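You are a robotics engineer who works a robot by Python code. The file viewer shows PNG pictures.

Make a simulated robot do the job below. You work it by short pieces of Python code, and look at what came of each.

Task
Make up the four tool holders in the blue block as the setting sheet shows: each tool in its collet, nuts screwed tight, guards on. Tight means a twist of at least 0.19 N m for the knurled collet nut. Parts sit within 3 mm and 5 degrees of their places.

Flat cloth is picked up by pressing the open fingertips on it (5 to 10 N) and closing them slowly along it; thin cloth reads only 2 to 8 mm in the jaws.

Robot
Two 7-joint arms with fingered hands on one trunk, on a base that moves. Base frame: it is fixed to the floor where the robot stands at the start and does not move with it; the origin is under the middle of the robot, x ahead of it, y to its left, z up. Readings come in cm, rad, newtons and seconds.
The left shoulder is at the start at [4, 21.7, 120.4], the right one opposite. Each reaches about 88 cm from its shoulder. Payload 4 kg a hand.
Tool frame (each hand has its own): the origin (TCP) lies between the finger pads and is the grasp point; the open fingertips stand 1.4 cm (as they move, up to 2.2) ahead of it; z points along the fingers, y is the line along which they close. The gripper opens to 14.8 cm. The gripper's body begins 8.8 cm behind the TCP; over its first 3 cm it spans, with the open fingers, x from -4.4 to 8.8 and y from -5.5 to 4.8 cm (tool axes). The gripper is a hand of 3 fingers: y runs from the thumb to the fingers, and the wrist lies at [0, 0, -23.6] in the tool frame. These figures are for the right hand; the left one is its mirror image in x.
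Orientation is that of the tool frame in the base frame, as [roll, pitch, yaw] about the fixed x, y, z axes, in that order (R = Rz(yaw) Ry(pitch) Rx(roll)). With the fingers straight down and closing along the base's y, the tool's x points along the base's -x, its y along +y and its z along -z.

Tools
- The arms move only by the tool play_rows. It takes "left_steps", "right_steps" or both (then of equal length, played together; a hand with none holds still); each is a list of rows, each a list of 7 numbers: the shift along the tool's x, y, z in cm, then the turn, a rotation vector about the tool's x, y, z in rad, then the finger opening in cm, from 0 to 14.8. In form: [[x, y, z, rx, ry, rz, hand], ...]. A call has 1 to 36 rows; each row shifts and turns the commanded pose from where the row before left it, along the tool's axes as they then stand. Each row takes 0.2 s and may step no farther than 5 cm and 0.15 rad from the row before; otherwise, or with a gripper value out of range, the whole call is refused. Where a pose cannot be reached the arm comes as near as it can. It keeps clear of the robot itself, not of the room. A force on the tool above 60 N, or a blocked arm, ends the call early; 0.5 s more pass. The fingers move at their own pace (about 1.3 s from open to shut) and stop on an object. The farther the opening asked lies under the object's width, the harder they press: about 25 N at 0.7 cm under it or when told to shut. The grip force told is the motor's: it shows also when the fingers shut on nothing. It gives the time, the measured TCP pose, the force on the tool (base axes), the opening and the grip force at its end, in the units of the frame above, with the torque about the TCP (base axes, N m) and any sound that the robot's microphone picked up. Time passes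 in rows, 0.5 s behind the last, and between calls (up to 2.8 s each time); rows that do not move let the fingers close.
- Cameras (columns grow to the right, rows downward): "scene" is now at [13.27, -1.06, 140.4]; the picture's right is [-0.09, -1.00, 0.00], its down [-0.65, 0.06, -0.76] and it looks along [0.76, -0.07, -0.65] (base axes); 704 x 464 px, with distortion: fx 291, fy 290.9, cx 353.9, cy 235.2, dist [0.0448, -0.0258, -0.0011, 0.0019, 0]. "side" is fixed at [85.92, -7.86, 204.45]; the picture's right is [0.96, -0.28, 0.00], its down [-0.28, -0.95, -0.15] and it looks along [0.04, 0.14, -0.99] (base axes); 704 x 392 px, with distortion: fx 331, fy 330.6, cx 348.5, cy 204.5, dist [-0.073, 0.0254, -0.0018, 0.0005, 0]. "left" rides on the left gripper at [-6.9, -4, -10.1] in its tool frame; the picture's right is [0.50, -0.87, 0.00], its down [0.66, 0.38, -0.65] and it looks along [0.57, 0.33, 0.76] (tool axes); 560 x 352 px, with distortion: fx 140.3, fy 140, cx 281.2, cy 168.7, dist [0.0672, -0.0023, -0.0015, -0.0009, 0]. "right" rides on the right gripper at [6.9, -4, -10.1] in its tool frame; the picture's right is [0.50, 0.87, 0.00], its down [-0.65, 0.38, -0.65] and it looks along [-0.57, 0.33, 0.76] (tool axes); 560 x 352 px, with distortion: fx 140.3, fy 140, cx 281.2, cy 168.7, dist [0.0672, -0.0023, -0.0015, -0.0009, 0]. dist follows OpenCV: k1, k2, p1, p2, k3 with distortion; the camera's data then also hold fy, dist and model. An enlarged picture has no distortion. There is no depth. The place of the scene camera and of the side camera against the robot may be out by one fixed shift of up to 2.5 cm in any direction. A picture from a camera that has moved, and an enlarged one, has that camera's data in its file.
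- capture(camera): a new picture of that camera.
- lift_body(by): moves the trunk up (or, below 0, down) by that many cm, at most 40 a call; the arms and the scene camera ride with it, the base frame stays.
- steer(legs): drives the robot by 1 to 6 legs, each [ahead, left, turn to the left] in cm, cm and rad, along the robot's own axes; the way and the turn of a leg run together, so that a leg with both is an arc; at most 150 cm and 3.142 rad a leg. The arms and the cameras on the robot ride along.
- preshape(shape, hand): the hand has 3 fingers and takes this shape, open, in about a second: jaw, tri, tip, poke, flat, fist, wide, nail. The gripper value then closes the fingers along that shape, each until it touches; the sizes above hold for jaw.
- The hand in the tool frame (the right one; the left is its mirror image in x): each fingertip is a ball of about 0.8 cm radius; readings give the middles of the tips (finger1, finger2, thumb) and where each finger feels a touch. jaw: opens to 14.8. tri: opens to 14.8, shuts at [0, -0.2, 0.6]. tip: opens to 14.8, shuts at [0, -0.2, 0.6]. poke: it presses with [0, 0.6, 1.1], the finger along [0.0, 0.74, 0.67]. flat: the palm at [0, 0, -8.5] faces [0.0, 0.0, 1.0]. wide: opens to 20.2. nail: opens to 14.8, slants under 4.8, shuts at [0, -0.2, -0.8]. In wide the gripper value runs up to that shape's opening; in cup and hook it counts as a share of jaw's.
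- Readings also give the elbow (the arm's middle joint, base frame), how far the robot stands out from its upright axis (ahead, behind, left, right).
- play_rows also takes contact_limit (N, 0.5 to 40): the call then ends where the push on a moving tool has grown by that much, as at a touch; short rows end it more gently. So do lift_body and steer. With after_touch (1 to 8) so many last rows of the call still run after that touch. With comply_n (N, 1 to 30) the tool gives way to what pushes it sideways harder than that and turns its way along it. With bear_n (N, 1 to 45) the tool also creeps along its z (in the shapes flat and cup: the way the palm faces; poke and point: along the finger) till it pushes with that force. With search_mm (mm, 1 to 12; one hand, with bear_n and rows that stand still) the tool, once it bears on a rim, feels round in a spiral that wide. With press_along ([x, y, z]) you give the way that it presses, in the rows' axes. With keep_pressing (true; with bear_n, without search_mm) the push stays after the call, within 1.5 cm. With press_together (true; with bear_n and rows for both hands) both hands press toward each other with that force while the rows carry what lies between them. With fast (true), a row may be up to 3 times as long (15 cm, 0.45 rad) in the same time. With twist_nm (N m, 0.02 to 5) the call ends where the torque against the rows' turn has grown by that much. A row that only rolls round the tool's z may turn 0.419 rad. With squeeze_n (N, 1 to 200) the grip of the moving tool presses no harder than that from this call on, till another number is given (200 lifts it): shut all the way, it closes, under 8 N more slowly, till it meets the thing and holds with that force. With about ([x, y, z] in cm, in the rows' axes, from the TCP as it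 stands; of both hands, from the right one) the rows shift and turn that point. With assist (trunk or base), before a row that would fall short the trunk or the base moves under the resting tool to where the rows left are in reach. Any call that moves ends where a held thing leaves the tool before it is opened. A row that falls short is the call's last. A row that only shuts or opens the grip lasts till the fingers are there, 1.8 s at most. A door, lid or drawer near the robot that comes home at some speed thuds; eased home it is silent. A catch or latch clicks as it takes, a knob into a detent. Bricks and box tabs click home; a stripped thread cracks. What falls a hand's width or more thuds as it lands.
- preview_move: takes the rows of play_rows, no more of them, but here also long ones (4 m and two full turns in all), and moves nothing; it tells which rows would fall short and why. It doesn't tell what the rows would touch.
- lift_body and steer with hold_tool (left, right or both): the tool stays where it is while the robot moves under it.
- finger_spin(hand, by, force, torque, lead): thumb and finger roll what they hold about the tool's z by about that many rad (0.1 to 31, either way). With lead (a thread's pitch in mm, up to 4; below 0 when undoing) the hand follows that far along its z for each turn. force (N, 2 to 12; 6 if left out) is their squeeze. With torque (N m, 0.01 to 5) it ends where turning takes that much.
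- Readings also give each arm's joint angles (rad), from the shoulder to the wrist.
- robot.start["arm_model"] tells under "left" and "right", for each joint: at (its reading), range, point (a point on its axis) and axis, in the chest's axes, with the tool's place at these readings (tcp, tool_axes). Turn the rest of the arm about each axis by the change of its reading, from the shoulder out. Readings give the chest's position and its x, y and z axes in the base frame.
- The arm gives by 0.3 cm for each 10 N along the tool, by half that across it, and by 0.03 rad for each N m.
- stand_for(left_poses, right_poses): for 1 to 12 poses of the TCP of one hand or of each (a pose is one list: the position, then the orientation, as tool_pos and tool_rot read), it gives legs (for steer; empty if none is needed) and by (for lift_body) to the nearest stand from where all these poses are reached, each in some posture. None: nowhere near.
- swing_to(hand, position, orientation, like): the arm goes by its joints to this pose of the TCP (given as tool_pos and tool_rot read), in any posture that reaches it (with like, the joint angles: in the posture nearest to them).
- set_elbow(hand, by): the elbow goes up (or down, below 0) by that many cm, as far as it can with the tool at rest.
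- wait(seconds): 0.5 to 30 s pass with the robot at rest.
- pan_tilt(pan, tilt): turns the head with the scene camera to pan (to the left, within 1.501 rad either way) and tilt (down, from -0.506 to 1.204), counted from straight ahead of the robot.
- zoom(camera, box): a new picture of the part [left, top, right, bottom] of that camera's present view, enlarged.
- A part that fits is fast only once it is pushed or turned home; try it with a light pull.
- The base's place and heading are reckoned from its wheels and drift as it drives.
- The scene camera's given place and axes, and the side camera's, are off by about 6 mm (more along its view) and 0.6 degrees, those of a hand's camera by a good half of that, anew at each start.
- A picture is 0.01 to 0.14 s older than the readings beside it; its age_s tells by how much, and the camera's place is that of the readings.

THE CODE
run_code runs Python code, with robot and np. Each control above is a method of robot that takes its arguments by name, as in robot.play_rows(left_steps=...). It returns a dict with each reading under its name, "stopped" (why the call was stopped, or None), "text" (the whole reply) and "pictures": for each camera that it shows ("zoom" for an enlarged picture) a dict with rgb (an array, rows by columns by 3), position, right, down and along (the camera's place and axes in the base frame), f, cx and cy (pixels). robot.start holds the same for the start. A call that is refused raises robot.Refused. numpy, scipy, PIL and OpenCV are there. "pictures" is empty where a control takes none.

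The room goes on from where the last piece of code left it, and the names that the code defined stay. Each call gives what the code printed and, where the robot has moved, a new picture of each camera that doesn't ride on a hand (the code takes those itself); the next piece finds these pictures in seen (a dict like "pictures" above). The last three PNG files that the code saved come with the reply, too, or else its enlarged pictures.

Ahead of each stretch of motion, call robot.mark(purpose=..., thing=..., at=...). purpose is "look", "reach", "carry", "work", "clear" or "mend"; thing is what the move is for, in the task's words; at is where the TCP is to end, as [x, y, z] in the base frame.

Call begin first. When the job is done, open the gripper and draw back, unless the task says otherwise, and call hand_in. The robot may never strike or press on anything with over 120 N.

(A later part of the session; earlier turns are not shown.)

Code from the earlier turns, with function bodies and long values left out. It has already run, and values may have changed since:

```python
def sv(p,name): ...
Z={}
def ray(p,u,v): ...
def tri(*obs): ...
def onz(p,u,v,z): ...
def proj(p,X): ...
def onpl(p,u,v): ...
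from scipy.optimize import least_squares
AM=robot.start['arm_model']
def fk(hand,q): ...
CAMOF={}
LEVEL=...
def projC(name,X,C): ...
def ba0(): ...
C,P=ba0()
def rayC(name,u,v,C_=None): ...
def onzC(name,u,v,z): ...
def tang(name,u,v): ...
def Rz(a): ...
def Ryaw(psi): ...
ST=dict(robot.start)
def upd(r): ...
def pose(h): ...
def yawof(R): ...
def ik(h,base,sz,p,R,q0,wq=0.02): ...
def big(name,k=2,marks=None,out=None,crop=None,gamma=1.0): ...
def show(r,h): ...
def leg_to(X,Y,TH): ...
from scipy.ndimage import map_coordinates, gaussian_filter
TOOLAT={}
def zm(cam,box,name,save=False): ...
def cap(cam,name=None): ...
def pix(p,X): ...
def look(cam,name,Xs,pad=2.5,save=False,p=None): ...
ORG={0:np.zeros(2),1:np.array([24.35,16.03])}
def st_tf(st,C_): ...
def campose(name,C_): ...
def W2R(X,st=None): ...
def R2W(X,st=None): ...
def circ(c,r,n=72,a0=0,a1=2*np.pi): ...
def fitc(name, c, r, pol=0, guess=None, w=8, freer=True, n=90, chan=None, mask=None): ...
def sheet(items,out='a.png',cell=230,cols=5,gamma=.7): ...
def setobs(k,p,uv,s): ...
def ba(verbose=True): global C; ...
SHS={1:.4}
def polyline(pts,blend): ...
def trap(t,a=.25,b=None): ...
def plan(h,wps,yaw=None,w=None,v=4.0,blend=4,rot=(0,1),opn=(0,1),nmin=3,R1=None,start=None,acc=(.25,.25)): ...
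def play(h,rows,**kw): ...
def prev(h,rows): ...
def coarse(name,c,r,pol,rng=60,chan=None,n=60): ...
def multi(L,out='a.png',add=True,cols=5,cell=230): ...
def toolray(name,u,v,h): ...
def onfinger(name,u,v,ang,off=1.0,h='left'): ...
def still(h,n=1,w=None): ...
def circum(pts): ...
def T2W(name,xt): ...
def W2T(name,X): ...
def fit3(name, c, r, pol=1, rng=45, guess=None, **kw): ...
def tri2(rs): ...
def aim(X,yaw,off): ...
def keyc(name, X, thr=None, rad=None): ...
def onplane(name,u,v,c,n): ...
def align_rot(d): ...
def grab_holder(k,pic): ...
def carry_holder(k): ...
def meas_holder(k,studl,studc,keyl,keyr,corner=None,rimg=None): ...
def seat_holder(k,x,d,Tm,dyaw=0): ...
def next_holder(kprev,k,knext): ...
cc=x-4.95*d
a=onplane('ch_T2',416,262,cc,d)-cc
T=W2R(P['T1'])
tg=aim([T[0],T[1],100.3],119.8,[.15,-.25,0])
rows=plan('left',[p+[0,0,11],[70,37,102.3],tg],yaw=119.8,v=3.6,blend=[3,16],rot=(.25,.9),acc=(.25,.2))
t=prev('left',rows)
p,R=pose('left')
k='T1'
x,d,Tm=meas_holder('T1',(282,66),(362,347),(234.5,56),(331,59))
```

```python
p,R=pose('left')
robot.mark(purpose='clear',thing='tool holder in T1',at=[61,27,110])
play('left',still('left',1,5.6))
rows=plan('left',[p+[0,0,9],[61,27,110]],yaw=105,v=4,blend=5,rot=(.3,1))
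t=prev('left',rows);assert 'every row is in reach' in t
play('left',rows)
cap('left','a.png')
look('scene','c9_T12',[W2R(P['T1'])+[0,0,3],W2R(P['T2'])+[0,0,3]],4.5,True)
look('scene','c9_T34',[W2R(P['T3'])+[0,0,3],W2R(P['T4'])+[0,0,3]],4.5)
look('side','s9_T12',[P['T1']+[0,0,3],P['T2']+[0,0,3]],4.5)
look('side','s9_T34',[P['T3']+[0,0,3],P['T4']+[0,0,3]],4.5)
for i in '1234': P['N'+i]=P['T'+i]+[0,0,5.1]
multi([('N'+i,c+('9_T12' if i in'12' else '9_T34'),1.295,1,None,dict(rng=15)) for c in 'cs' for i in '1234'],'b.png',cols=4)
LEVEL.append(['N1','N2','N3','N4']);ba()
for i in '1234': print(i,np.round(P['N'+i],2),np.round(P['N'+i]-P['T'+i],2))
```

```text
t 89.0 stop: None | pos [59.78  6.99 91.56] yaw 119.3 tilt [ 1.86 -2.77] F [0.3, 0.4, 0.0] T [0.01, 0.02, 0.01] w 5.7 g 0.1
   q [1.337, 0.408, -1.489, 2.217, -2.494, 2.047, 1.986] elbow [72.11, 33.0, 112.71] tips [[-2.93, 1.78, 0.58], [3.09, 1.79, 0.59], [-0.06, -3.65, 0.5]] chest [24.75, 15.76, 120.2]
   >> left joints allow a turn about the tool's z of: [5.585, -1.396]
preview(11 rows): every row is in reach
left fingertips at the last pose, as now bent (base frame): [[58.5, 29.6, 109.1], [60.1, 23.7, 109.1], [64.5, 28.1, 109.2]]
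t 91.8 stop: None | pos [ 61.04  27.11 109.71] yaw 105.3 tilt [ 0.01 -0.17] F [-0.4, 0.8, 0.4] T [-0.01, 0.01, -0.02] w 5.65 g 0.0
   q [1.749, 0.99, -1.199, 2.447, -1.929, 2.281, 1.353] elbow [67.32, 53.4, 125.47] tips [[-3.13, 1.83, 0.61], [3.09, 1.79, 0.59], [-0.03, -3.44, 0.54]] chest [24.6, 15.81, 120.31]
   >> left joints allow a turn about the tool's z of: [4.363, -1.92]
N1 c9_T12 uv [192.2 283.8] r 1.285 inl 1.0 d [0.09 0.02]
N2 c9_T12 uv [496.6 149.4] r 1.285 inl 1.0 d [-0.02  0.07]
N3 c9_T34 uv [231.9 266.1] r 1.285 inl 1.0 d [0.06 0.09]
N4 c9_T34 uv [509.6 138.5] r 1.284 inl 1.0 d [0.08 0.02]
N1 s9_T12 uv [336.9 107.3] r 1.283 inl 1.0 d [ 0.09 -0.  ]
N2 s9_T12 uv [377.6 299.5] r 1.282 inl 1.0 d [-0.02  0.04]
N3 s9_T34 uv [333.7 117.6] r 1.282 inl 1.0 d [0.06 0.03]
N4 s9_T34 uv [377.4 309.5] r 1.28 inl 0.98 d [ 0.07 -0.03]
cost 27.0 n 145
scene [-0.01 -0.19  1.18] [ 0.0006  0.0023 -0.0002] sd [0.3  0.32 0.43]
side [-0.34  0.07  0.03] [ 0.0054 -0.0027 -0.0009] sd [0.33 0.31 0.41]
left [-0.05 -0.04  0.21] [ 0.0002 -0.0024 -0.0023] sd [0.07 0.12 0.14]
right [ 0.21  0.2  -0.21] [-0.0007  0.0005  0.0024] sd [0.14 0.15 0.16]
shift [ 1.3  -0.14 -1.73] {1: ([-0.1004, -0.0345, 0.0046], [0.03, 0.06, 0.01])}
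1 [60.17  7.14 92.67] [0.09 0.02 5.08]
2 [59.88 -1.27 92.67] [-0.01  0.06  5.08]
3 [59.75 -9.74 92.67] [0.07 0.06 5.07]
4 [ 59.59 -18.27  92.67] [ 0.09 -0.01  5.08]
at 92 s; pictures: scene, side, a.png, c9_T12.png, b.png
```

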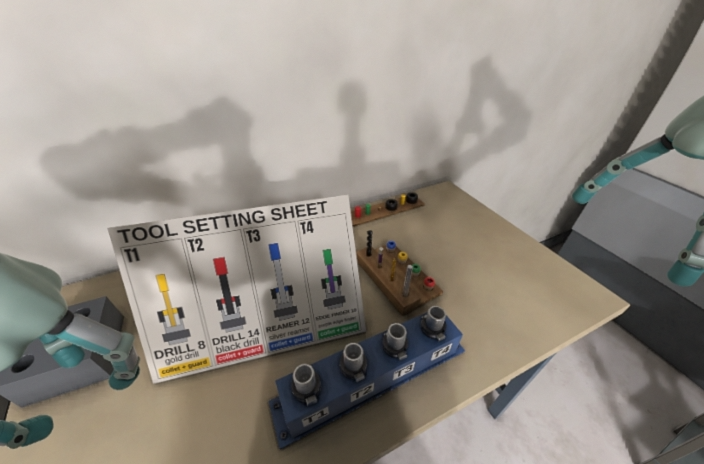

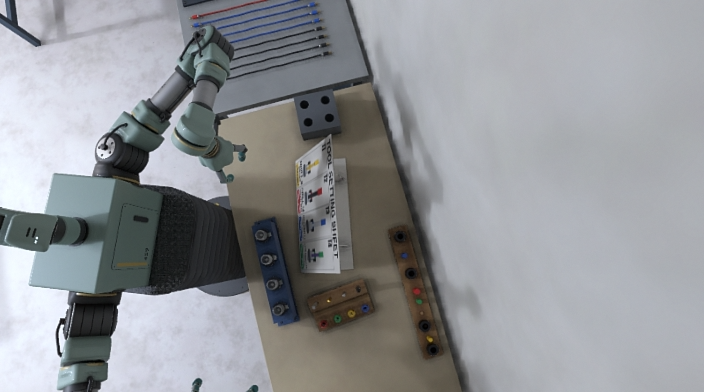

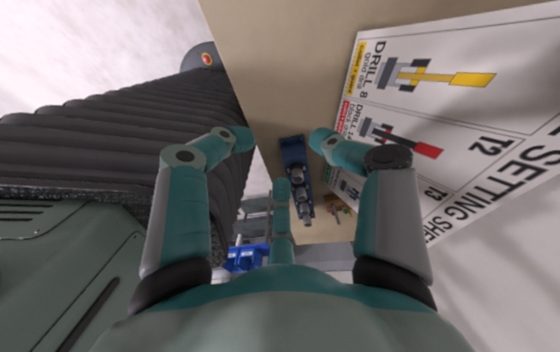

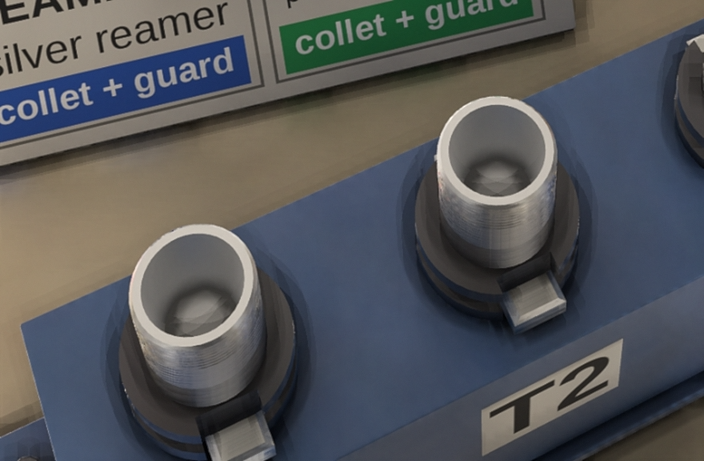

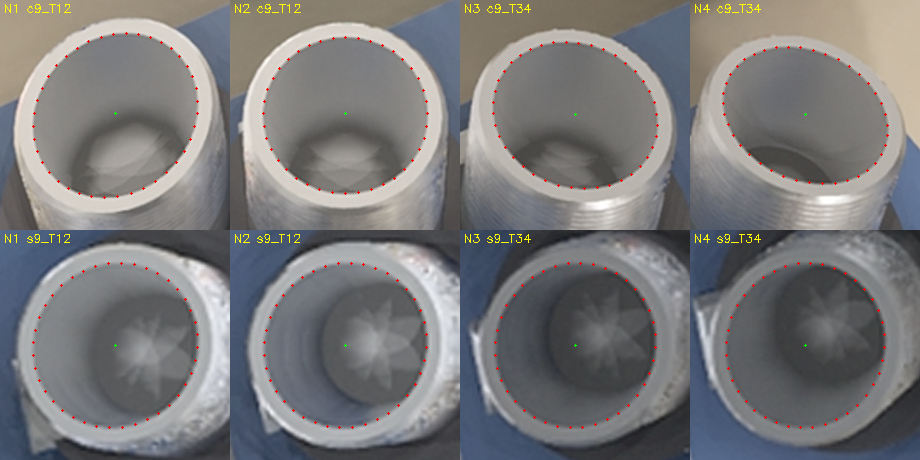

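```python
zm('scene',[480,300,704,464],'c9_floor',True)
print([np.round(onzC('c9_floor',u,v,0)) for u,v in[(600,460),(640,400),(560,460)]])
P['nutA']=onzC('s_nuts1',326,85,P['nutB'][2]);P['gblue']=onzC('s_nuts1',349,183,P['gred'][2])
for k in ['nutA','nutB','nutC','nutD','gblue','gred','ggreen','gyel','cred','cgreen','cyel','cblue','ream_top','gold_top','edge_top','black_top','ream_hole','sh_tr','tabL','strip_nr','plate_nr']: print(k,np.round(P[k],2))
print([np.round(onzC('legR',u,v,z),1) for u,v,z in [(176,398,0),(620,76,P['tabL'][2]),(0,113,P['tabL'][2])]])
def chk(B,sz,seq,q=None):
    q=np.array(AM['right']['at']) if q is None else q
    for nm,p,psi in seq:
        q,e,pp=ik('right',B,sz,p,Ryaw(np.radians(psi)),q);print(nm,np.round(q,2),round(e,2),'elbow',np.round(pp[3]),'d',round(np.linalg.norm(pp[5]-pp[1]),1))
    return q
B1=(25.5,-44,np.radians(75))
q=chk(B1,120.4,[('cred',[72,-28,84],124),('T2',[60,-1,94],124),('cgreen',[77,-28,84],124),('T4',[59.6,-18.3,94],124),('T4up',[59.6,-18.3,104],124),('T1',[60,7,94],124),('T1up',[60,7,106],124),('cblue',[87.5,-27,84],124),('edge',[82,-20,87],124),('via',[95,-35,100],60),('nutD',[106,-48,82.7],30),('nutC',[106,-39,82.7],30),('green',[106.4,-30,83.7],30)])
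```

```text
[array([   5., -114.,    0.]), array([   6., -128.,    0.]), array([   8., -109.,    0.])]
nutA [106.51  -6.37  83.17]
nutB [106.28 -20.07  83.17]
nutC [105.43 -38.9   83.17]
nutD [105.74 -47.45  83.17]
gblue [105.81 -13.26  84.26]
gred [106.14 -26.4   84.26]
ggreen [105.9  -30.06  84.25]
gyel [105.63 -43.53  84.24]
cred [ 71.66 -27.88  83.94]
cgreen [ 76.83 -27.59  83.96]
cyel [ 81.97 -27.26  83.96]
cblue [ 87.15 -26.91  83.96]
ream_top [ 71.2  -20.53  92.73]
gold_top [ 76.37 -20.18  90.47]
edge_top [ 81.53 -19.84  89.73]
black_top [ 86.64 -19.46  91.55]
ream_hole [ 71.12 -20.53  83.45]
sh_tr [ 82.77 -11.85 106.7 ]
tabL [49.98 57.4  79.99]
strip_nr [102.17 -50.4   80.94]
plate_nr [ 55.37 -24.81  80.52]
[array([ 51.2, -62.6,   0. ]), array([ 47., -68.,  80.]), array([ 48.3, -22.8,  80. ])]
cred [ 1.91  1.49 -2.46  2.29 -2.31  1.35  1.2 ] 0.0 elbow [ 84. -50. 120.] d 33.1
T2 [ 1.81  0.68 -2.04  1.73 -1.85  1.46  1.28] 0.0 elbow [ 75. -23. 126.] d 46.7
cgreen [ 1.68  1.57 -2.17  2.14 -2.24  1.38  0.95] 0.0 elbow [ 83. -53. 119.] d 37.0
T4 [ 1.77  1.05 -1.95  2.39 -2.13  1.62  1.56] 0.0 elbow [ 82. -34. 124.] d 30.3
T4up [ 2.01  1.06 -1.84  2.36 -1.9   1.82  1.41] 0.0 elbow [ 82. -36. 129.] d 31.0
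T1 [ 1.67  0.52 -1.87  1.34 -1.9   1.62  1.02] 0.0 elbow [ 71. -18. 123.] d 54.5
T1up [ 1.89  0.5  -1.88  1.3  -1.84  1.83  0.88] 0.0 elbow [ 70. -19. 130.] d 55.1
cblue [ 1.66  1.55 -2.1   1.75 -2.03  1.35  0.56] 0.0 elbow [ 83. -52. 119.] d 46.2
edge [ 1.7   1.39 -2.06  1.84 -2.06  1.44  0.75] 0.0 elbow [ 84. -46. 120.] d 44.4
via [ 1.74  1.76 -1.6   1.63 -2.32  2.12  0.97] 0.0 elbow [ 82. -59. 120.] d 49.0
nutD [ 2.49  1.87 -2.53  0.92 -2.23  1.66  1.05] 0.0 elbow [ 81. -58. 112.] d 60.4
nutC [ 1.8   1.47 -2.56  0.89 -1.35  1.21  1.27] 0.0 elbow [ 84. -50. 119.] d 60.7
green [ 1.61  1.24 -2.47  0.7  -1.19  1.26  1.26] 0.0 elbow [ 84. -42. 119.] d 62.6
at 92 s; pictures: c9_floor.png
```

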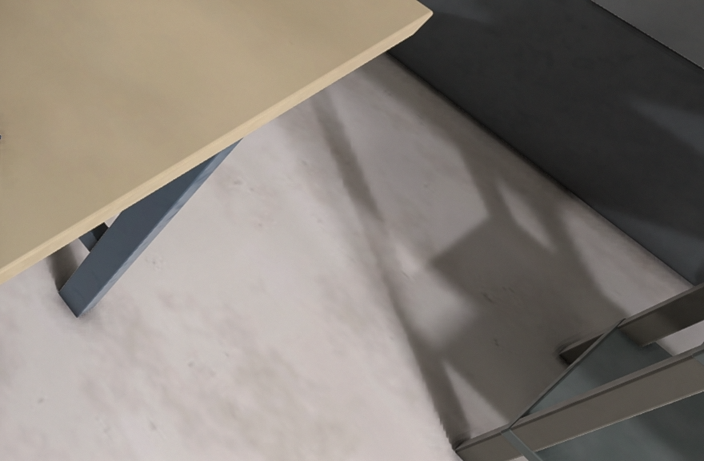

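```python
print(np.round(onzC('c9_floor',455,452,0)))
B1w=np.array([25.8,-44.,0]);b=W2R(B1w);th=np.radians(75)-C['st'][1][2]
leg=leg_to(b[0],b[1],th);print(leg)
robot.mark(purpose='reach',thing='collets (drive to a stand within reach of the racks and the block)',at=[73.5,-16.3,116.6])
r=show(robot.steer(legs=[leg]),'right');print(r['robot x, y, heading'])
robot.mark(purpose='look',thing='blue block, collets and tools',at=pose('right')[0].tolist())
r=show(robot.pan_tilt(pan=-0.92,tilt=0.85),'right')
cap('right','a.png')
```

```text
[ 15. -97.   0.]
[-28.82577320006314, -61.33916494771017, 1.6873644832363035]
t 96.4 stop: None | pos [ 72.94 -15.24 116.61] yaw 76.1 tilt [-0.06 -0.1 ] F [0.3, -0.4, -0.3] T [-0.01, -0.03, -0.01] w 14.81 g 0.0
   q [2.449, 1.141, -2.051, 1.866, -1.951, 2.244, 1.452] elbow [81.76, -41.26, 133.19] tips [[7.11, 4.15, 0.61], [-7.1, 4.06, 0.62], [-0.05, -8.18, 0.61]] chest [25.95, -43.7, 120.23]
   >> cut short: leg 1
[25.29, -44.17, 1.327]
t 97.9 stop: None | pos [ 73.02 -15.39 116.58] yaw 76.1 tilt [-0.14  0.04] F [-0.2, 0.1, -0.2] T [0.02, -0.01, 0.0] w 14.81 g 0.0
   q [2.45, 1.143, -2.051, 1.868, -1.951, 2.246, 1.452] elbow [81.76, -41.26, 133.19] tips [[7.11, 4.15, 0.61], [-7.1, 4.06, 0.62], [-0.05, -8.18, 0.61]] chest [25.98, -43.86, 120.36]
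at 98 s; pictures: scene, side, a.png
```

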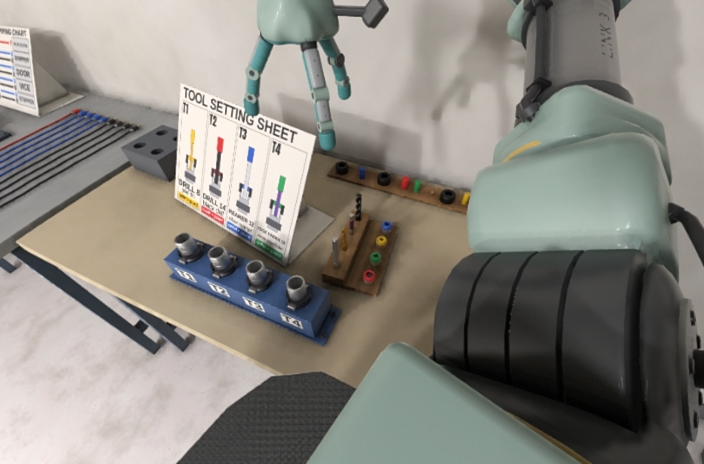

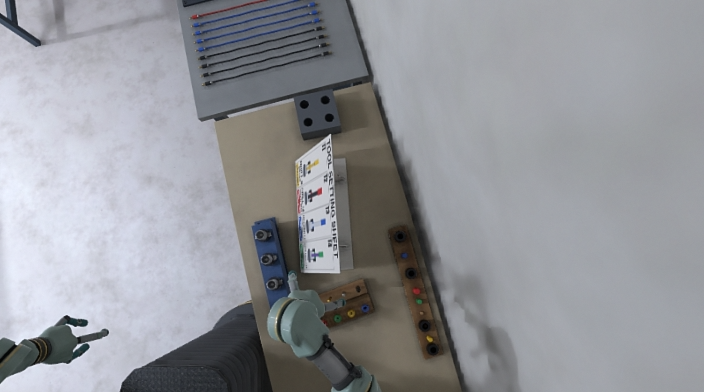

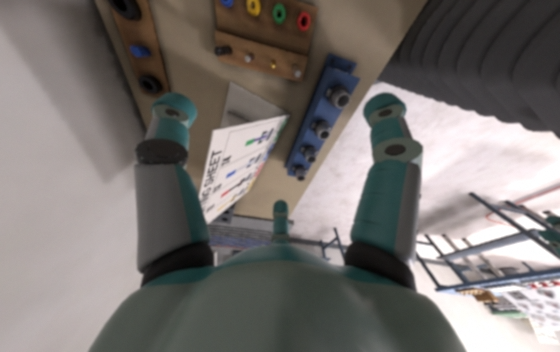

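```python
STAND=2;ORG[2]=np.array(ST['robot x, y, heading'][:2],float);C['st'][2]=np.zeros(3);C['sh'][2]=np.zeros(3);SHS[2]=1.0
cs=cap('scene');cr=cap('right')
look('scene','c10_T12',[P['N1'],P['N2']],4.5,p=cs);look('scene','c10_T34',[P['N3'],P['N4']],4.5,p=cs)
look('scene','c10_tools',[P['cred'],P['cblue'],P['black_top'],P['ream_top']],3,True,p=cs)
look('scene','c10_nuts',[P['nutA'],P['nutC']],3,p=cs)
look('right','r10_T34',[P['N3'],P['N4']],4,p=cr);look('right','r10_T12',[P['N1'],P['N2']],4,p=cr)
look('right','r10_col',[P['cred'],P['cblue']],3,True,p=cr);look('right','r10_tools',[P['ream_top'],P['black_top'],P['ream_hole']],3,p=cr)
look('right','r10_nuts',[P['nutA'],P['nutB']],3,p=cr)
multi([('N'+i,c+('10_T12' if i in'12' else '10_T34'),1.29,1,None,dict(rng=60)) for c in 'cr' for i in '1234'],'b.png',cols=4)
```

```text
N1 c10_T12 uv [132.7 212.8] r 1.287 inl 1.0 d [-1.39  0.53]
N2 c10_T12 uv [397.3 322.2] r 1.286 inl 1.0 d [-1.22  0.51]
N3 c10_T34 uv [149.3 203.8] r 1.285 inl 1.0 d [-1.05  0.51]
N4 c10_T34 uv [438.7 318. ] r 1.286 inl 1.0 d [-0.89  0.49]
N1 r10_T12 uv [244.3 264.9] r 1.255 inl 1.0 d [-1.1   0.41]
N2 r10_T12 uv [327.  115.3] r 1.259 inl 1.0 d [-0.94  0.43]
N3 r10_T34 uv [229.7 276.6] r 1.236 inl 1.0 d [-0.75  0.47]
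N4 r10_T34 uv [319.  108.8] r 1.262 inl 1.0 d [-0.59  0.49]
at 98 s; pictures: c10_tools.png, r10_col.png, b.png
```

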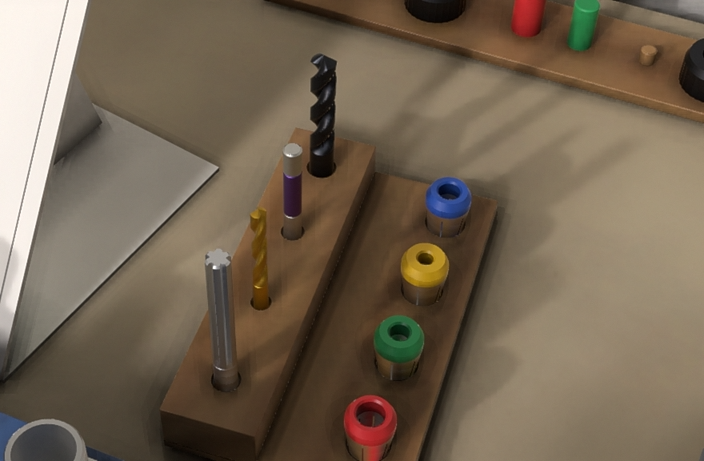

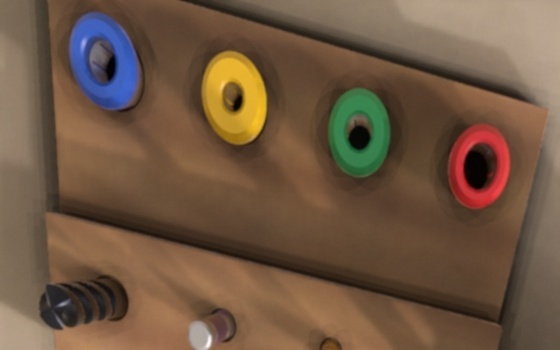

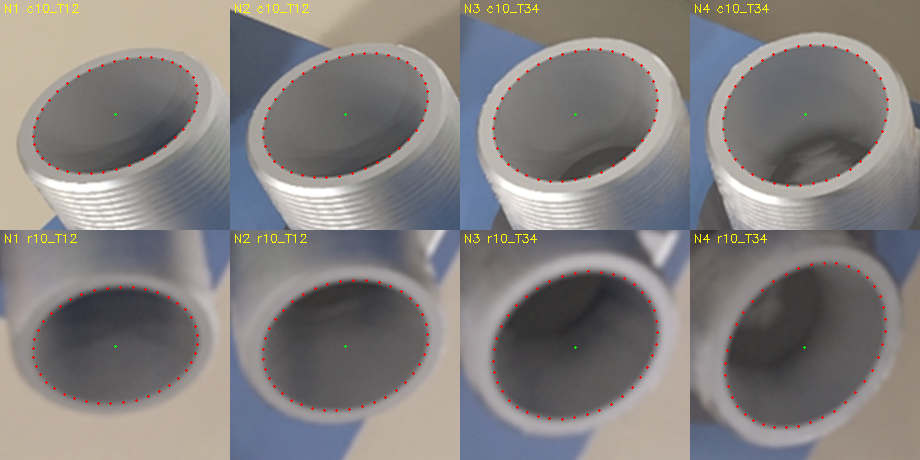

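```python
def gray(name,chan=None,sig=1.0):
    im=np.asarray(Z[name]['rgb']).astype(float);im=im.mean(2) if chan is None else im@np.array(chan,float)
    if chan is None: im=np.log(im+12) if CAMOF[name][0]!='right' else im/100
    else: im=im/100
    return gaussian_filter(im,sig)
def fitc(name,c,r,pol=0,guess=None,w=8,freer=True,n=90,chan=None,mask=None):
    im=gray(name,chan,1.5 if CAMOF[name][0]=='right' else 1.0);c=np.array(c,float)
    if guess is not None: c=onzC(name,*guess,c[2])
    H,W=im.shape;r0=r
    for it,ww in enumerate([w,max(3.5,w*.5),3.5]):
        uv=projC(name,circ(c,r,n),C);t=np.roll(uv,-1,0)-np.roll(uv,1,0);nn=np.stack([t[:,1],-t[:,0]],1);nn/=np.linalg.norm(nn,axis=1)[:,None]
        if np.mean(np.sum(nn*(uv-uv.mean(0)),1))<0: nn=-nn
        s=np.arange(-ww,ww+.01,.25);q=uv[:,None]+nn[:,None]*s[None,:,None]
        v=map_coordinates(im,[q[...,1],q[...,0]],order=1,mode='nearest');g=gaussian_filter(np.gradient(v,axis=1),(0,2))
        g=g*pol if pol else np.abs(g)
        i=g.argmax(1);gm=g.max(1);e=q[np.arange(n),i]
        ok=(i>0)&(i<len(s)-1)&(e[:,0]>2)&(e[:,0]<W-3)&(e[:,1]>2)&(e[:,1]<H-3)&(gm>.15*np.median(gm))
        if mask is not None: ok&=mask(np.degrees(np.linspace(0,2*np.pi,n,endpoint=False)))
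        def f(x):
            u2=projC(name,circ([x[0],x[1],c[2]],x[2] if freer else r0,n),C);return np.append(np.sum((u2-e)*nn,1)[ok],(x[2]-r0)*(3 if freer else 100))
        so=least_squares(f,[c[0],c[1],r],loss='cauchy',f_scale=.7 if it else 1.5);c[:2]=so.x[:2];r=so.x[2]
    res=np.abs(f(so.x)[:-1])
    return dict(c=c,r=r,uv=projC(name,c,C),inl=float((res<1).sum()/n),pts=projC(name,circ(c,r,40),C))
def coarse(name,c,r,pol,rng=60,chan=None,n=60):
    gy,gx=np.gradient(gray(name,chan,2.0))
    uv=projC(name,circ(c,r,n),C);t=np.roll(uv,-1,0)-np.roll(uv,1,0);nn=np.stack([t[:,1],-t[:,0]],1);nn/=np.linalg.norm(nn,axis=1)[:,None]
    if np.mean(np.sum(nn*(uv-uv.mean(0)),1))<0: nn=-nn
    s=np.arange(-rng,rng+1,1.5);D=np.stack(np.meshgrid(s,s),-1).reshape(-1,2);q=uv[None]+D[:,None]
    g=map_coordinates(gx,[q[...,1],q[...,0]],order=1)*nn[:,0]+map_coordinates(gy,[q[...,1],q[...,0]],order=1)*nn[:,1]
    g=g*pol if pol else np.abs(g);sc=(np.sign(g)*np.sqrt(np.abs(g))).mean(1)
    return projC(name,c,C)+D[sc.argmax()]
multi([('N'+i,'r10_T12' if i in'12' else 'r10_T34',1.29,1,None,dict(rng=60)) for i in '1234'],'b.png',cols=4)
for k,uv in dict(cblue=(449,189),cyel=(425,257),cgreen=(399,329),cred=(371,409),ream_top=(218,257),gold_top=(260,211),edge_top=(292,150),black_top=(324,58),ream_hole=(226,378),gold_hole=(261,302),edge_hole=(292,232),black_hole=(321,168)).items(): setobs(k,'c10_tools',uv,1.5)
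for k,uv in dict(cblue=(102,61),cyel=(233,97),cgreen=(359,133),cred=(480,168),edge_top=(201,335)).items(): setobs(k,'r10_col',uv,2.5)
ba()
CH={'cyel':[1,1,-2],'cred':[2,-1,-1],'cgreen':[-1,2,-1],'cblue':[-1,-1,2]}
RB={'cyel':.4,'cred':.7,'cgreen':.5,'cblue':.6}
for k in ['N1','N2','N3','N4','cred','cgreen','cyel','cblue','ream_top','gold_top','edge_top','black_top','ream_hole']: print(k,np.round(P[k],2),np.round(W2R(P[k]),2))
print('true base',R2W([*ORG[2],0]),np.degrees(1.327+C['st'][2][2]))
look('scene','c10_cy',[W2R(P['cyel']),W2R(P['cgreen'])],2,p=cs);big('c10_cy',2,out='a.png')
```

```text
N1 r10_T12 uv [244.3 265. ] r 1.274 inl 1.0 d [-1.11  0.42]
N2 r10_T12 uv [327.1 115.2] r 1.269 inl 1.0 d [-0.94  0.43]
N3 r10_T34 uv [229.7 276.5] r 1.253 inl 1.0 d [-0.75  0.46]
N4 r10_T34 uv [318.9 108.8] r 1.269 inl 1.0 d [-0.58  0.49]
cost 34.7 n 170
scene [-0.03 -0.18  1.14] [0.0009 0.0023 0.    ] sd [0.29 0.32 0.42]
side [-0.31  0.11  0.01] [ 0.0058 -0.0032 -0.0006] sd [0.33 0.3  0.41]
left [-0.05 -0.05  0.23] [ 0.0004 -0.0024 -0.0024] sd [0.07 0.12 0.13]
right [ 0.17  0.29 -0.28] [0.0008 0.0008 0.001 ] sd [0.13 0.13 0.14]
shift [ 1.33 -0.16 -1.79] {1: ([-0.0915, -0.0218, 0.0044], [0.01, 0.05, 0.02]), 2: ([0.076, 0.2329, -0.0209], [0.25, -0.02, -0.05])}
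N1 [60.19  7.14 92.61] [59.04  7.63 92.61]
N2 [59.89 -1.28 92.6 ] [58.91 -0.8  92.6 ]
N3 [59.76 -9.75 92.6 ] [58.96 -9.27 92.6 ]
N4 [ 59.59 -18.28  92.6 ] [ 58.97 -17.8   92.6 ]
cred [ 71.7  -27.89  83.97] [ 71.28 -27.15  83.97]
cgreen [ 76.85 -27.58  83.98] [ 76.42 -26.73  83.98]
cyel [ 81.97 -27.26  83.98] [ 81.54 -26.31  83.98]
cblue [ 87.14 -26.9   83.98] [ 86.69 -25.84  83.98]
ream_top [ 71.2  -20.52  92.71] [ 70.63 -19.8   92.71]
gold_top [ 76.39 -20.21  90.4 ] [ 75.81 -19.37  90.4 ]
edge_top [ 81.5  -19.83  89.69] [ 80.91 -18.89  89.69]
black_top [ 86.66 -19.47  91.53] [ 86.05 -18.43  91.53]
ream_hole [ 71.15 -20.51  83.43] [ 70.57 -19.79  83.43]
true base [ 25.35602421 -43.93712605   0.        ] 74.83137508225137
at 98 s; pictures: b.png, a.png
```

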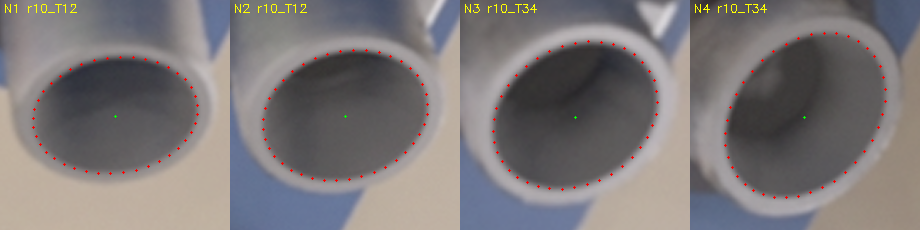

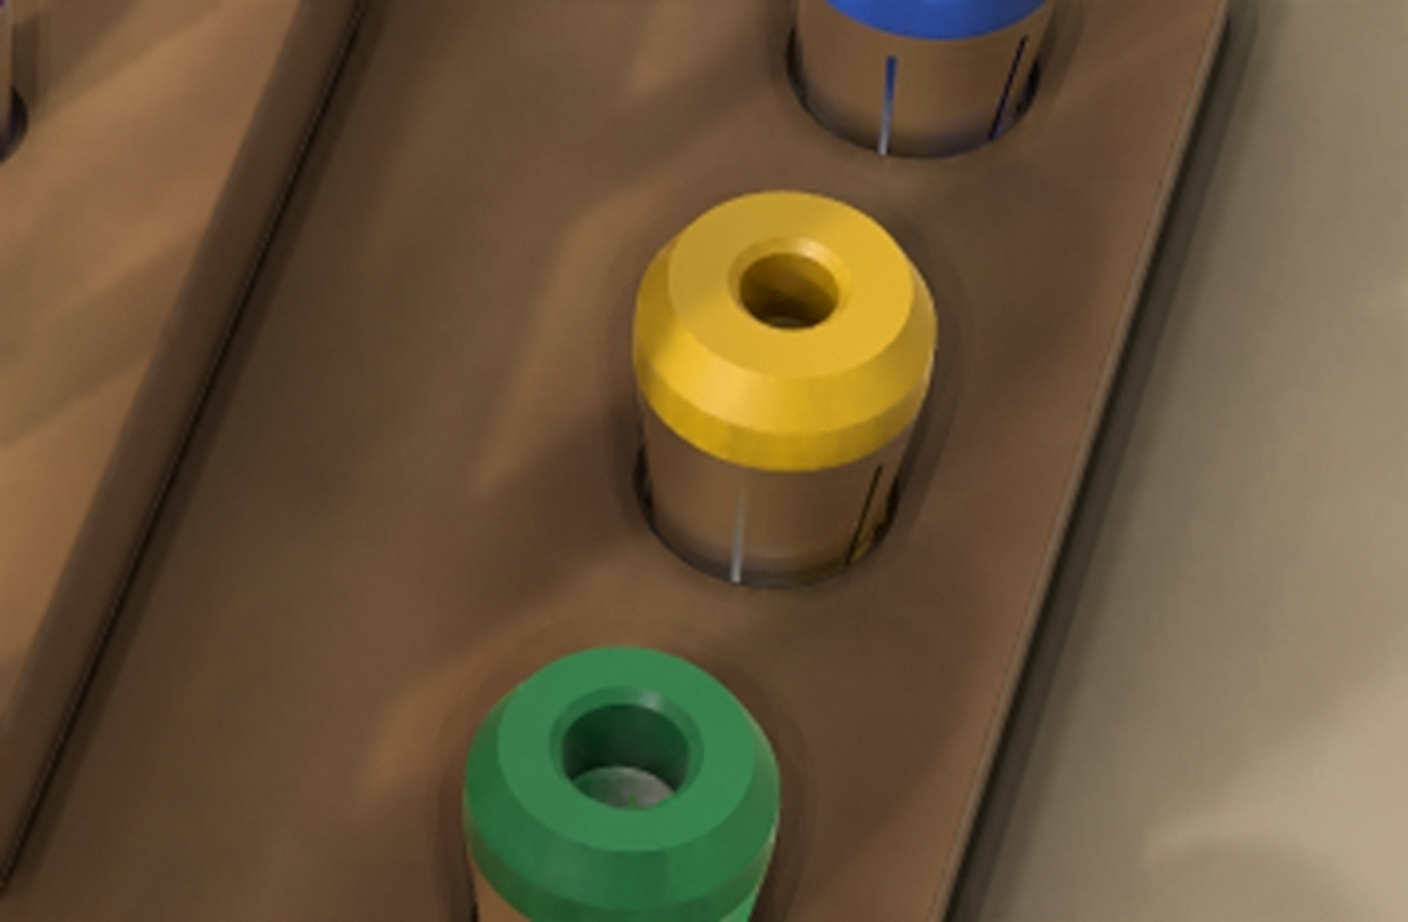

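```python
c=W2R(P['cyel']);tg=aim([c[0],c[1],c[2]+3],125,[0,-.2,0])
robot.mark(purpose='reach',thing='yellow collet for T1',at=[tg[0],tg[1],c[2]-.2])
show(robot.preshape(shape='tip',hand='right'),'right')
rows=plan('right',[[tg[0],tg[1],106],tg],yaw=125,w=4.0,opn=(0,.45),rot=(0,.7),blend=9,v=3.6)
t=prev('right',rows);assert 'every row is in reach' in t
play('right',rows)
cap('right','a.png');look('right','r11_c',[c],2.5,True);look('scene','c11_c',[c+[0,0,2]],6,True)
```

```text
t 98.8 stop: None | pos [ 73.01 -15.4  116.58] yaw 76.1 tilt [-0.14  0.04] F [0.0, -0.6, 0.2] T [-0.02, 0.0, -0.02] w 14.81 g 0.1
   q [2.45, 1.143, -2.051, 1.868, -1.951, 2.246, 1.452] elbow [81.76, -41.26, 133.19] tips [[7.11, 4.15, 0.61], [-7.1, 4.06, 0.62], [-0.05, -8.18, 0.61]] chest [25.98, -43.87, 120.36]
preview(14 rows): every row is in reach
right fingertips at the last pose, as now bent (base frame): [[82.1, -34.8, 86.5], [73.9, -23.2, 86.5], [88.1, -21.9, 86.5]]
t 102.8 stop: None | pos [ 81.44 -26.78  87.13] yaw 125.1 tilt [ 0.11 -0.41] F [0.3, 0.3, -0.4] T [0.01, -0.02, -0.02] w 4.1 g 0.0
   q [2.035, 1.634, -2.347, 2.037, -2.201, 1.56, 0.695] elbow [83.72, -53.41, 118.69] tips [[2.42, 1.39, 0.62], [-2.42, 1.44, 0.66], [0.03, -2.73, 0.58]] chest [26.04, -43.91, 120.57]
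   >> right joints allow a turn about the tool's z of: [2.269, -3.665]
at 103 s; pictures: scene, side, a.png, r11_c.png, c11_c.png
```

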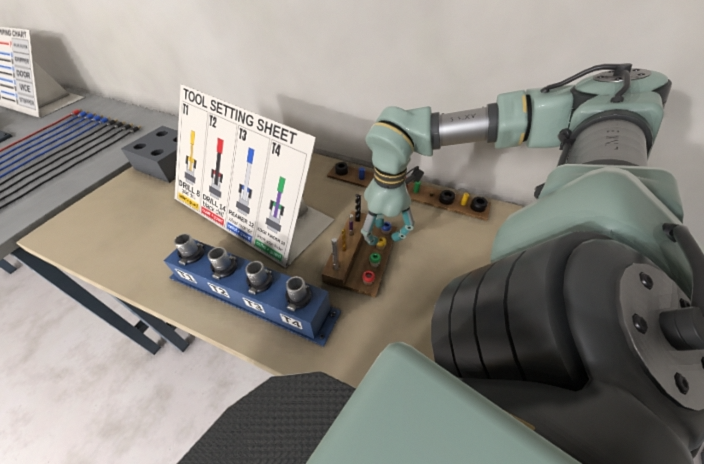

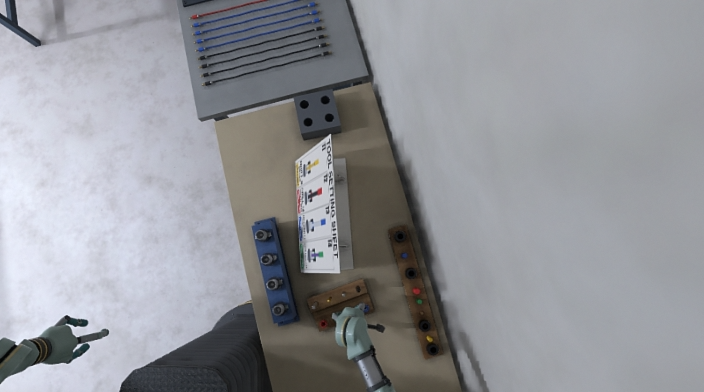

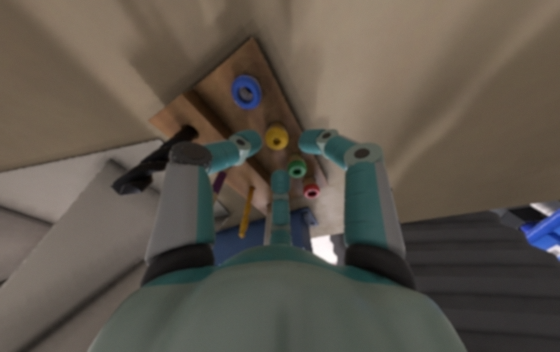

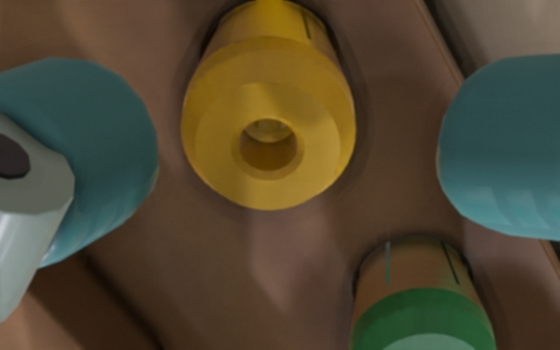

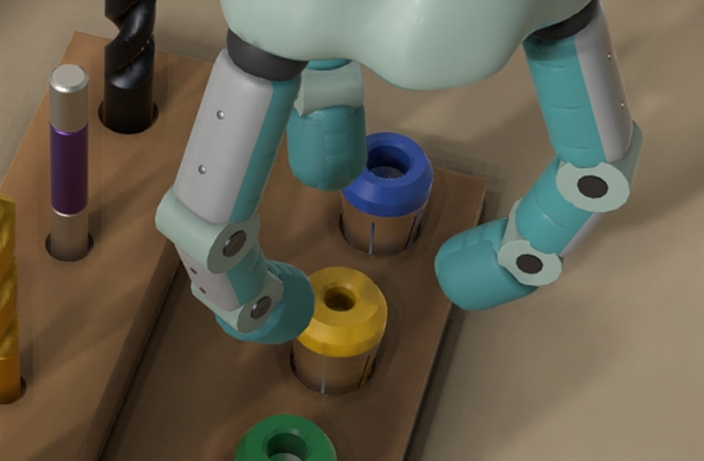

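```python
cr=cap('right')
look('right','r11_b',[W2R(P['cblue'])],2.5,p=cr);look('right','r11_g',[W2R(P['cgreen']),W2R(P['cred'])],2,p=cr)
zm('right',[215,110,345,200],'r11_f')
def tipmarks(name,r=.8):
    out=[]
    for t in TOOLAT[name][2]:
        X=T2W(name,t);o,_=campose(name,C);d=(X-o)/np.linalg.norm(X-o);a=np.cross(d,[0,0,1]);a/=np.linalg.norm(a);b=np.cross(d,a)
        th=np.linspace(0,6.28,30);out.append((projC(name,X+r*(np.outer(np.cos(th),a)+np.outer(np.sin(th),b)),C),(255,0,0)))
    return out
mk=lambda n:[(projC(n,circ(P[k],r,30),C),(0,255,255)) for k in RB for r in(RB[k]+.12,1.05)]
big('r11_f',2,tipmarks('r11_f')+mk('r11_f'),'a.png',gamma=.7);big('r11_b',2,mk('r11_b'),'b.png',gamma=.7);big('r11_g',2,mk('r11_g'),'c.png',gamma=.7)
x,e=tri2([rayC('r11_c',268,147),rayC('c11_c',340,297)]);print(x-P['cyel'],e,W2T('r11_c',x))
```

```text
[ 0.113004   -0.01959765 -0.17879691] [0.026659994294715918, 0.02665999429471109] [-0.27687201 -0.4419169   3.32917663]
at 103 s; pictures: a.png, b.png, c.png
```

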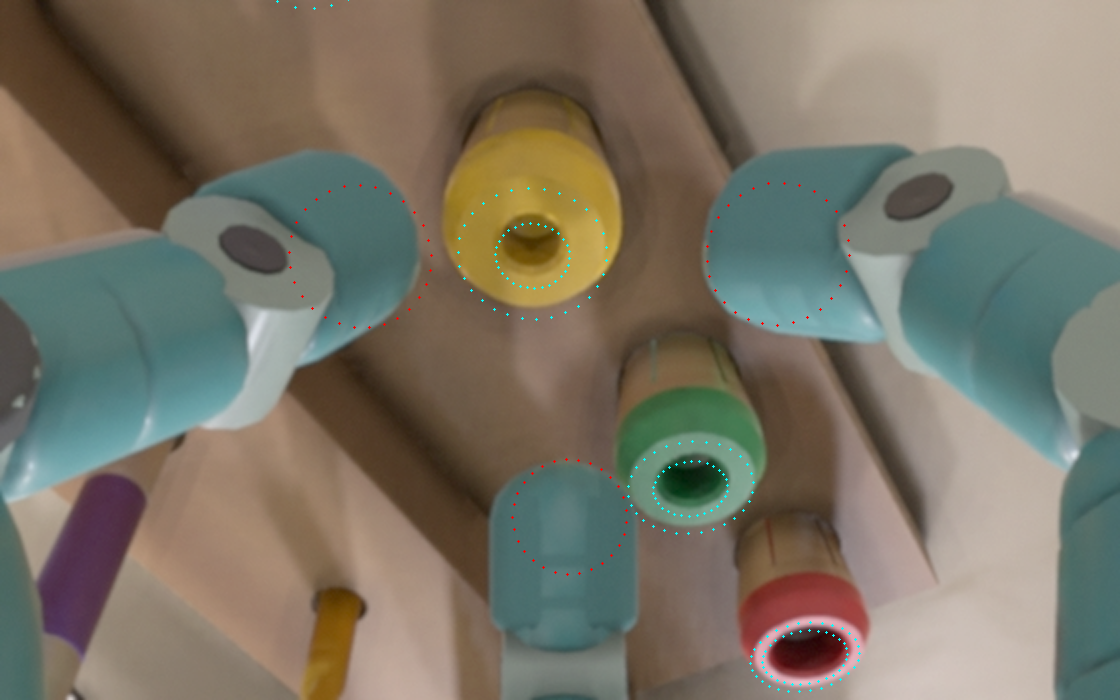

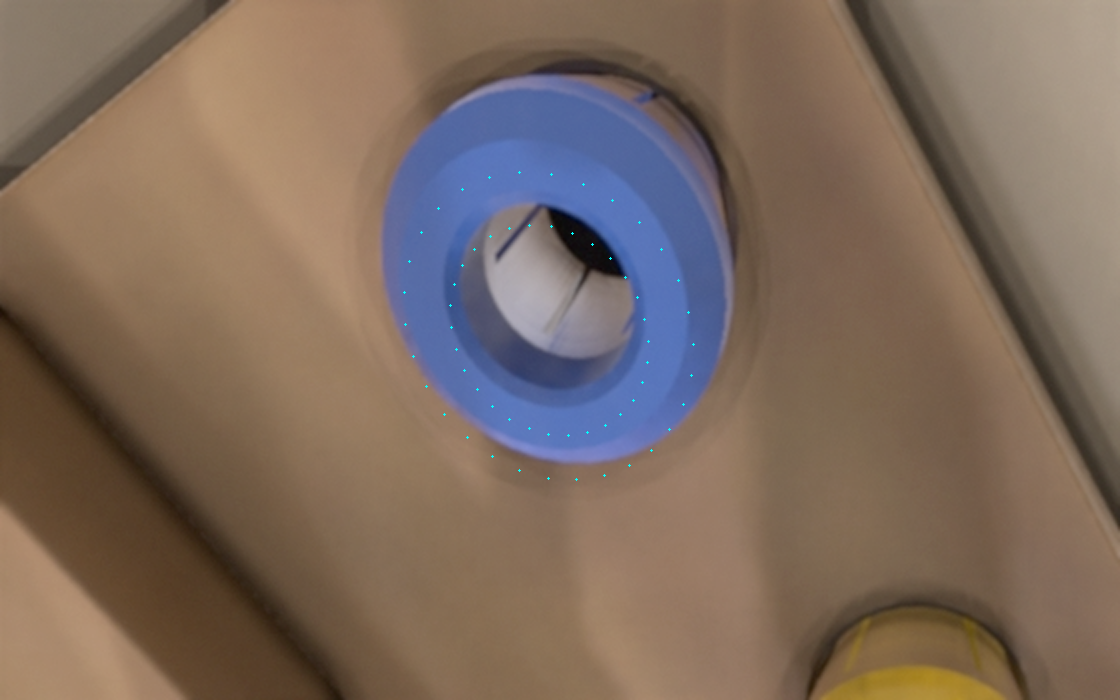

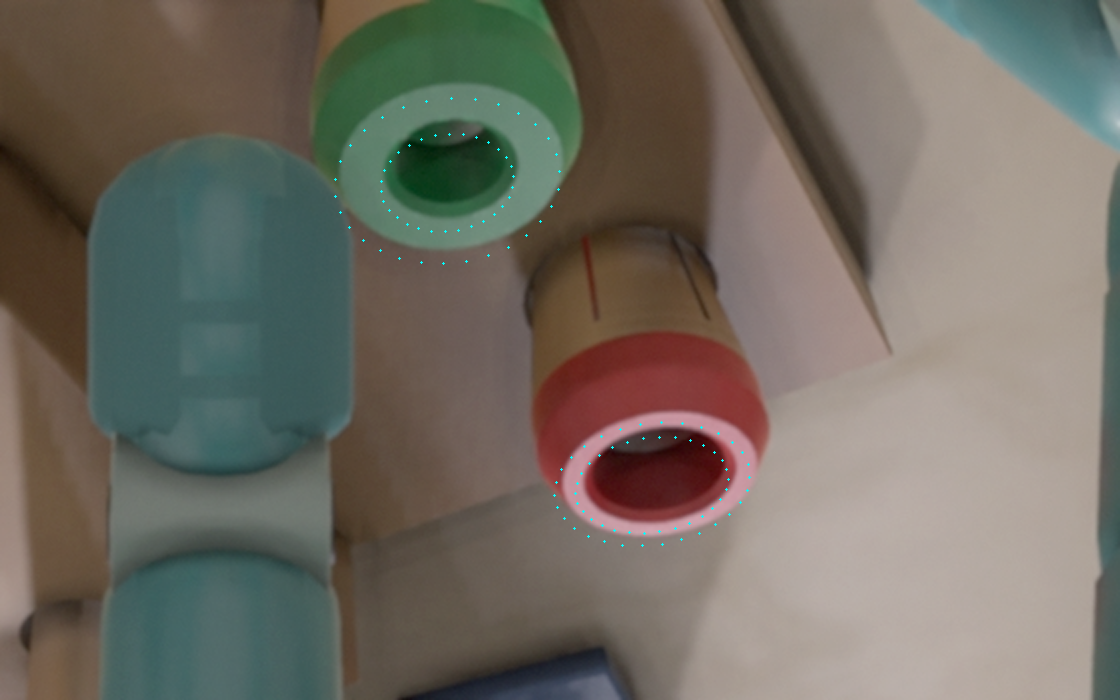

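```python
setobs('cyel','r11_c',(268,146),2);setobs('cyel','c11_c',(340,296),1.5);setobs('cblue','r11_b',(272,149),3);setobs('cblue','c11_c',(388,159),1.5)
setobs('cgreen','r11_g',(226,84),2);setobs('cred','r11_g',(330,236),2);setobs('edge_top','c11_c',(68.5,77),1.5);setobs('edge_hole','c11_c',(69,244),1.5);setobs('black_hole','c11_c',(129,115),1.5)
ba()
for k in ['N1','N2','N3','N4','cred','cgreen','cyel','cblue']: print(k,np.round(W2R(P[k]),2))
c=W2R(P['cyel']);print(W2T('r11_c',P['cyel']))
tg=aim([c[0],c[1],c[2]-.22],125,[0,-.1,0])
play('right',plan('right',[tg],yaw=125,v=1.4,nmin=4)+still('right',1,0),squeeze_n=8)
print(ST.get('right_touch'),circum(ST['right_fingertips']))
look('right','r12_c',[c],2.5,True);look('scene','c12_c',[c+[0,0,1]],4,True)
```

```text
cost 38.8 n 179
scene [ 0.03 -0.17  1.18] [ 0.001   0.0022 -0.0001] sd [0.29 0.32 0.42]
side [-0.34  0.06 -0.02] [ 0.0052 -0.0023 -0.0013] sd [0.33 0.3  0.4 ]
left [-0.04 -0.06  0.24] [ 0.0001 -0.0026 -0.0019] sd [0.07 0.12 0.13]
right [ 0.09  0.36 -0.27] [0.0025 0.0007 0.0003] sd [0.09 0.11 0.13]
shift [ 1.32 -0.15 -1.77] {1: ([-0.0594, -0.0447, 0.0045], [0.02, 0.08, 0.02]), 2: ([0.024, 0.158, -0.0211], [0.29, 0.02, -0.02])}
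N1 [59.12  7.67 92.58]
N2 [59.   -0.76 92.58]
N3 [59.05 -9.23 92.57]
N4 [ 59.06 -17.78  92.56]
cred [ 71.38 -27.16  83.91]
cgreen [ 76.52 -26.73  83.92]
cyel [ 81.69 -26.29  83.9 ]
cblue [ 86.87 -25.83  83.9 ]
[-0.27984663 -0.50033941  3.2291093 ]
t 105.4 stop: None | pos [ 81.57 -26.05  83.59] yaw 124.9 tilt [0.15 0.24] F [0.7, 1.0, 0.0] T [-0.01, -0.03, 0.04] w 2.25 g 5.8
   q [1.953, 1.573, -2.417, 1.991, -2.161, 1.351, 0.803] elbow [83.76, -51.81, 119.29] tips [[1.6, 1.02, 0.63], [-1.51, 0.9, 0.49], [-0.02, -1.84, 0.63]] chest [26.06, -43.9, 120.57]
   >> right_touch: [[1.2, 0.52, 0.56], [-0.98, 0.58, 0.48], [0.03, -1.25, 0.54]] | right joints allow a turn about the tool's z of: [2.094, -3.665]
[[1.2, 0.52, 0.56], [-0.98, 0.58, 0.48], [0.03, -1.25, 0.54]] (array([ 0.08, -0.01]), 1.83)
at 105 s; pictures: scene, side, r12_c.png, c12_c.png
```

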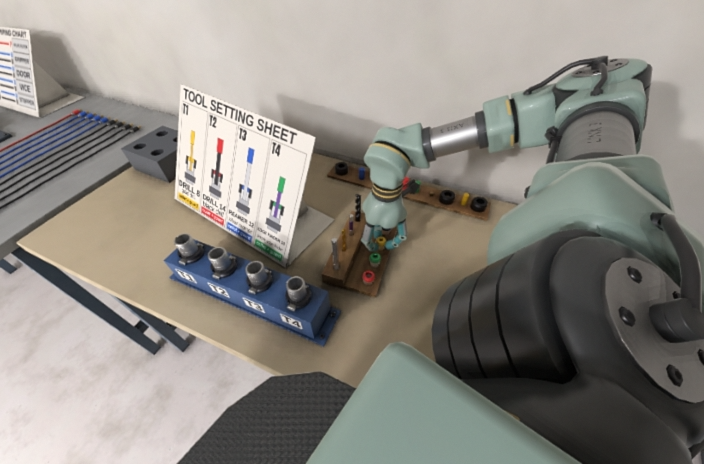

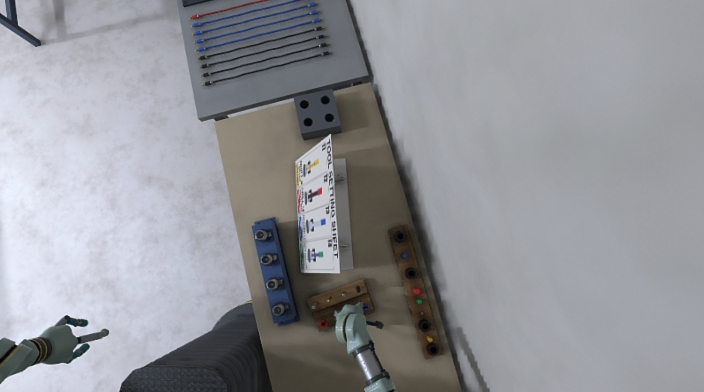

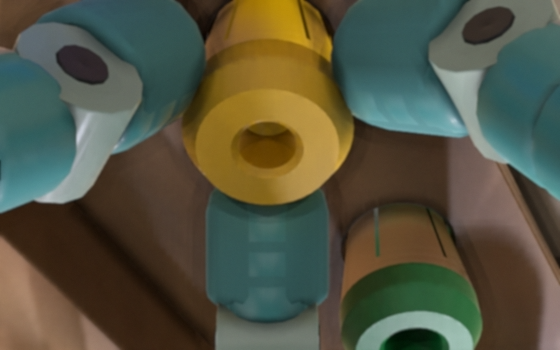

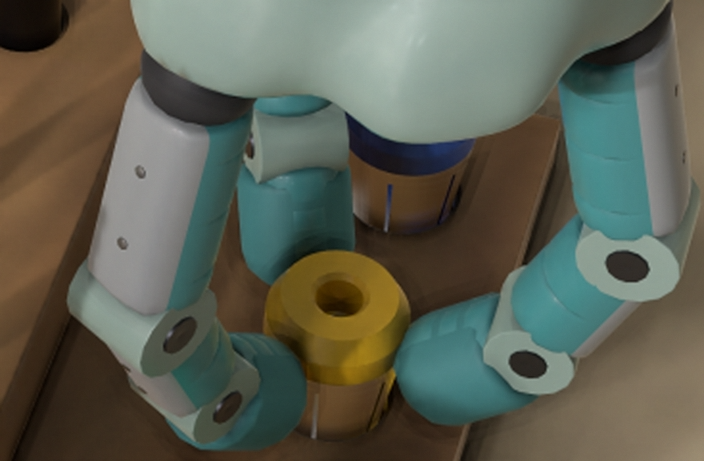

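```python
def carry_collet(k,i):
    p,R=pose('right');T=W2R(P['N'+i]);tg=aim([T[0],T[1],T[2]+4.4],125,[.05,-.03,0])
    robot.mark(purpose='carry',thing={'cyel':'yellow','cred':'red','cblue':'blue','cgreen':'green'}[k]+' collet into T'+i,at=[tg[0],tg[1],T[2]+1])
    via=[[62,-19,99]] if i in '12' else []
    rows=plan('right',[[p[0],p[1],99]]+via+[[tg[0],tg[1],99],tg],yaw=125,v=3.8,blend=[5]+[12]*len(via)+[1.9],acc=(.3,.3))
    t=prev('right',rows);assert 'every row is in reach' in t
    play('right',rows);p,R=pose('right')
    look('right','rc_'+i,[p,T],2.3,True);look('scene','cc_'+i,[p,T],3,True)
carry_collet('cyel','1')
```

```text
preview(23 rows): every row is in reach
right fingertips at the last pose, as now bent (base frame): [[59.2, 5.6, 96.6], [57.5, 8.2, 96.7], [60.6, 8.6, 96.6]]
t 111.0 stop: None | pos [59.04  7.51 97.33] yaw 125.0 tilt [-0.14  0.25] F [-0.2, 0.8, -0.2] T [0.03, 0.0, 0.02] w 2.24 g 8.2
   q [1.719, 0.543, -1.813, 1.386, -1.939, 1.709, 1.011] elbow [71.64, -17.81, 124.41] tips [[1.6, 1.02, 0.63], [-1.51, 0.9, 0.49], [-0.04, -1.83, 0.5]] chest [25.93, -43.64, 120.17]
   >> right_touch: [[1.06, 0.73, 0.57], [-0.96, 0.58, 0.61], [-0.01, -1.36, 0.45]] | right joints allow a turn about the tool's z of: [2.094, -4.014]
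at 111 s; pictures: scene, side, rc_1.png, cc_1.png
```

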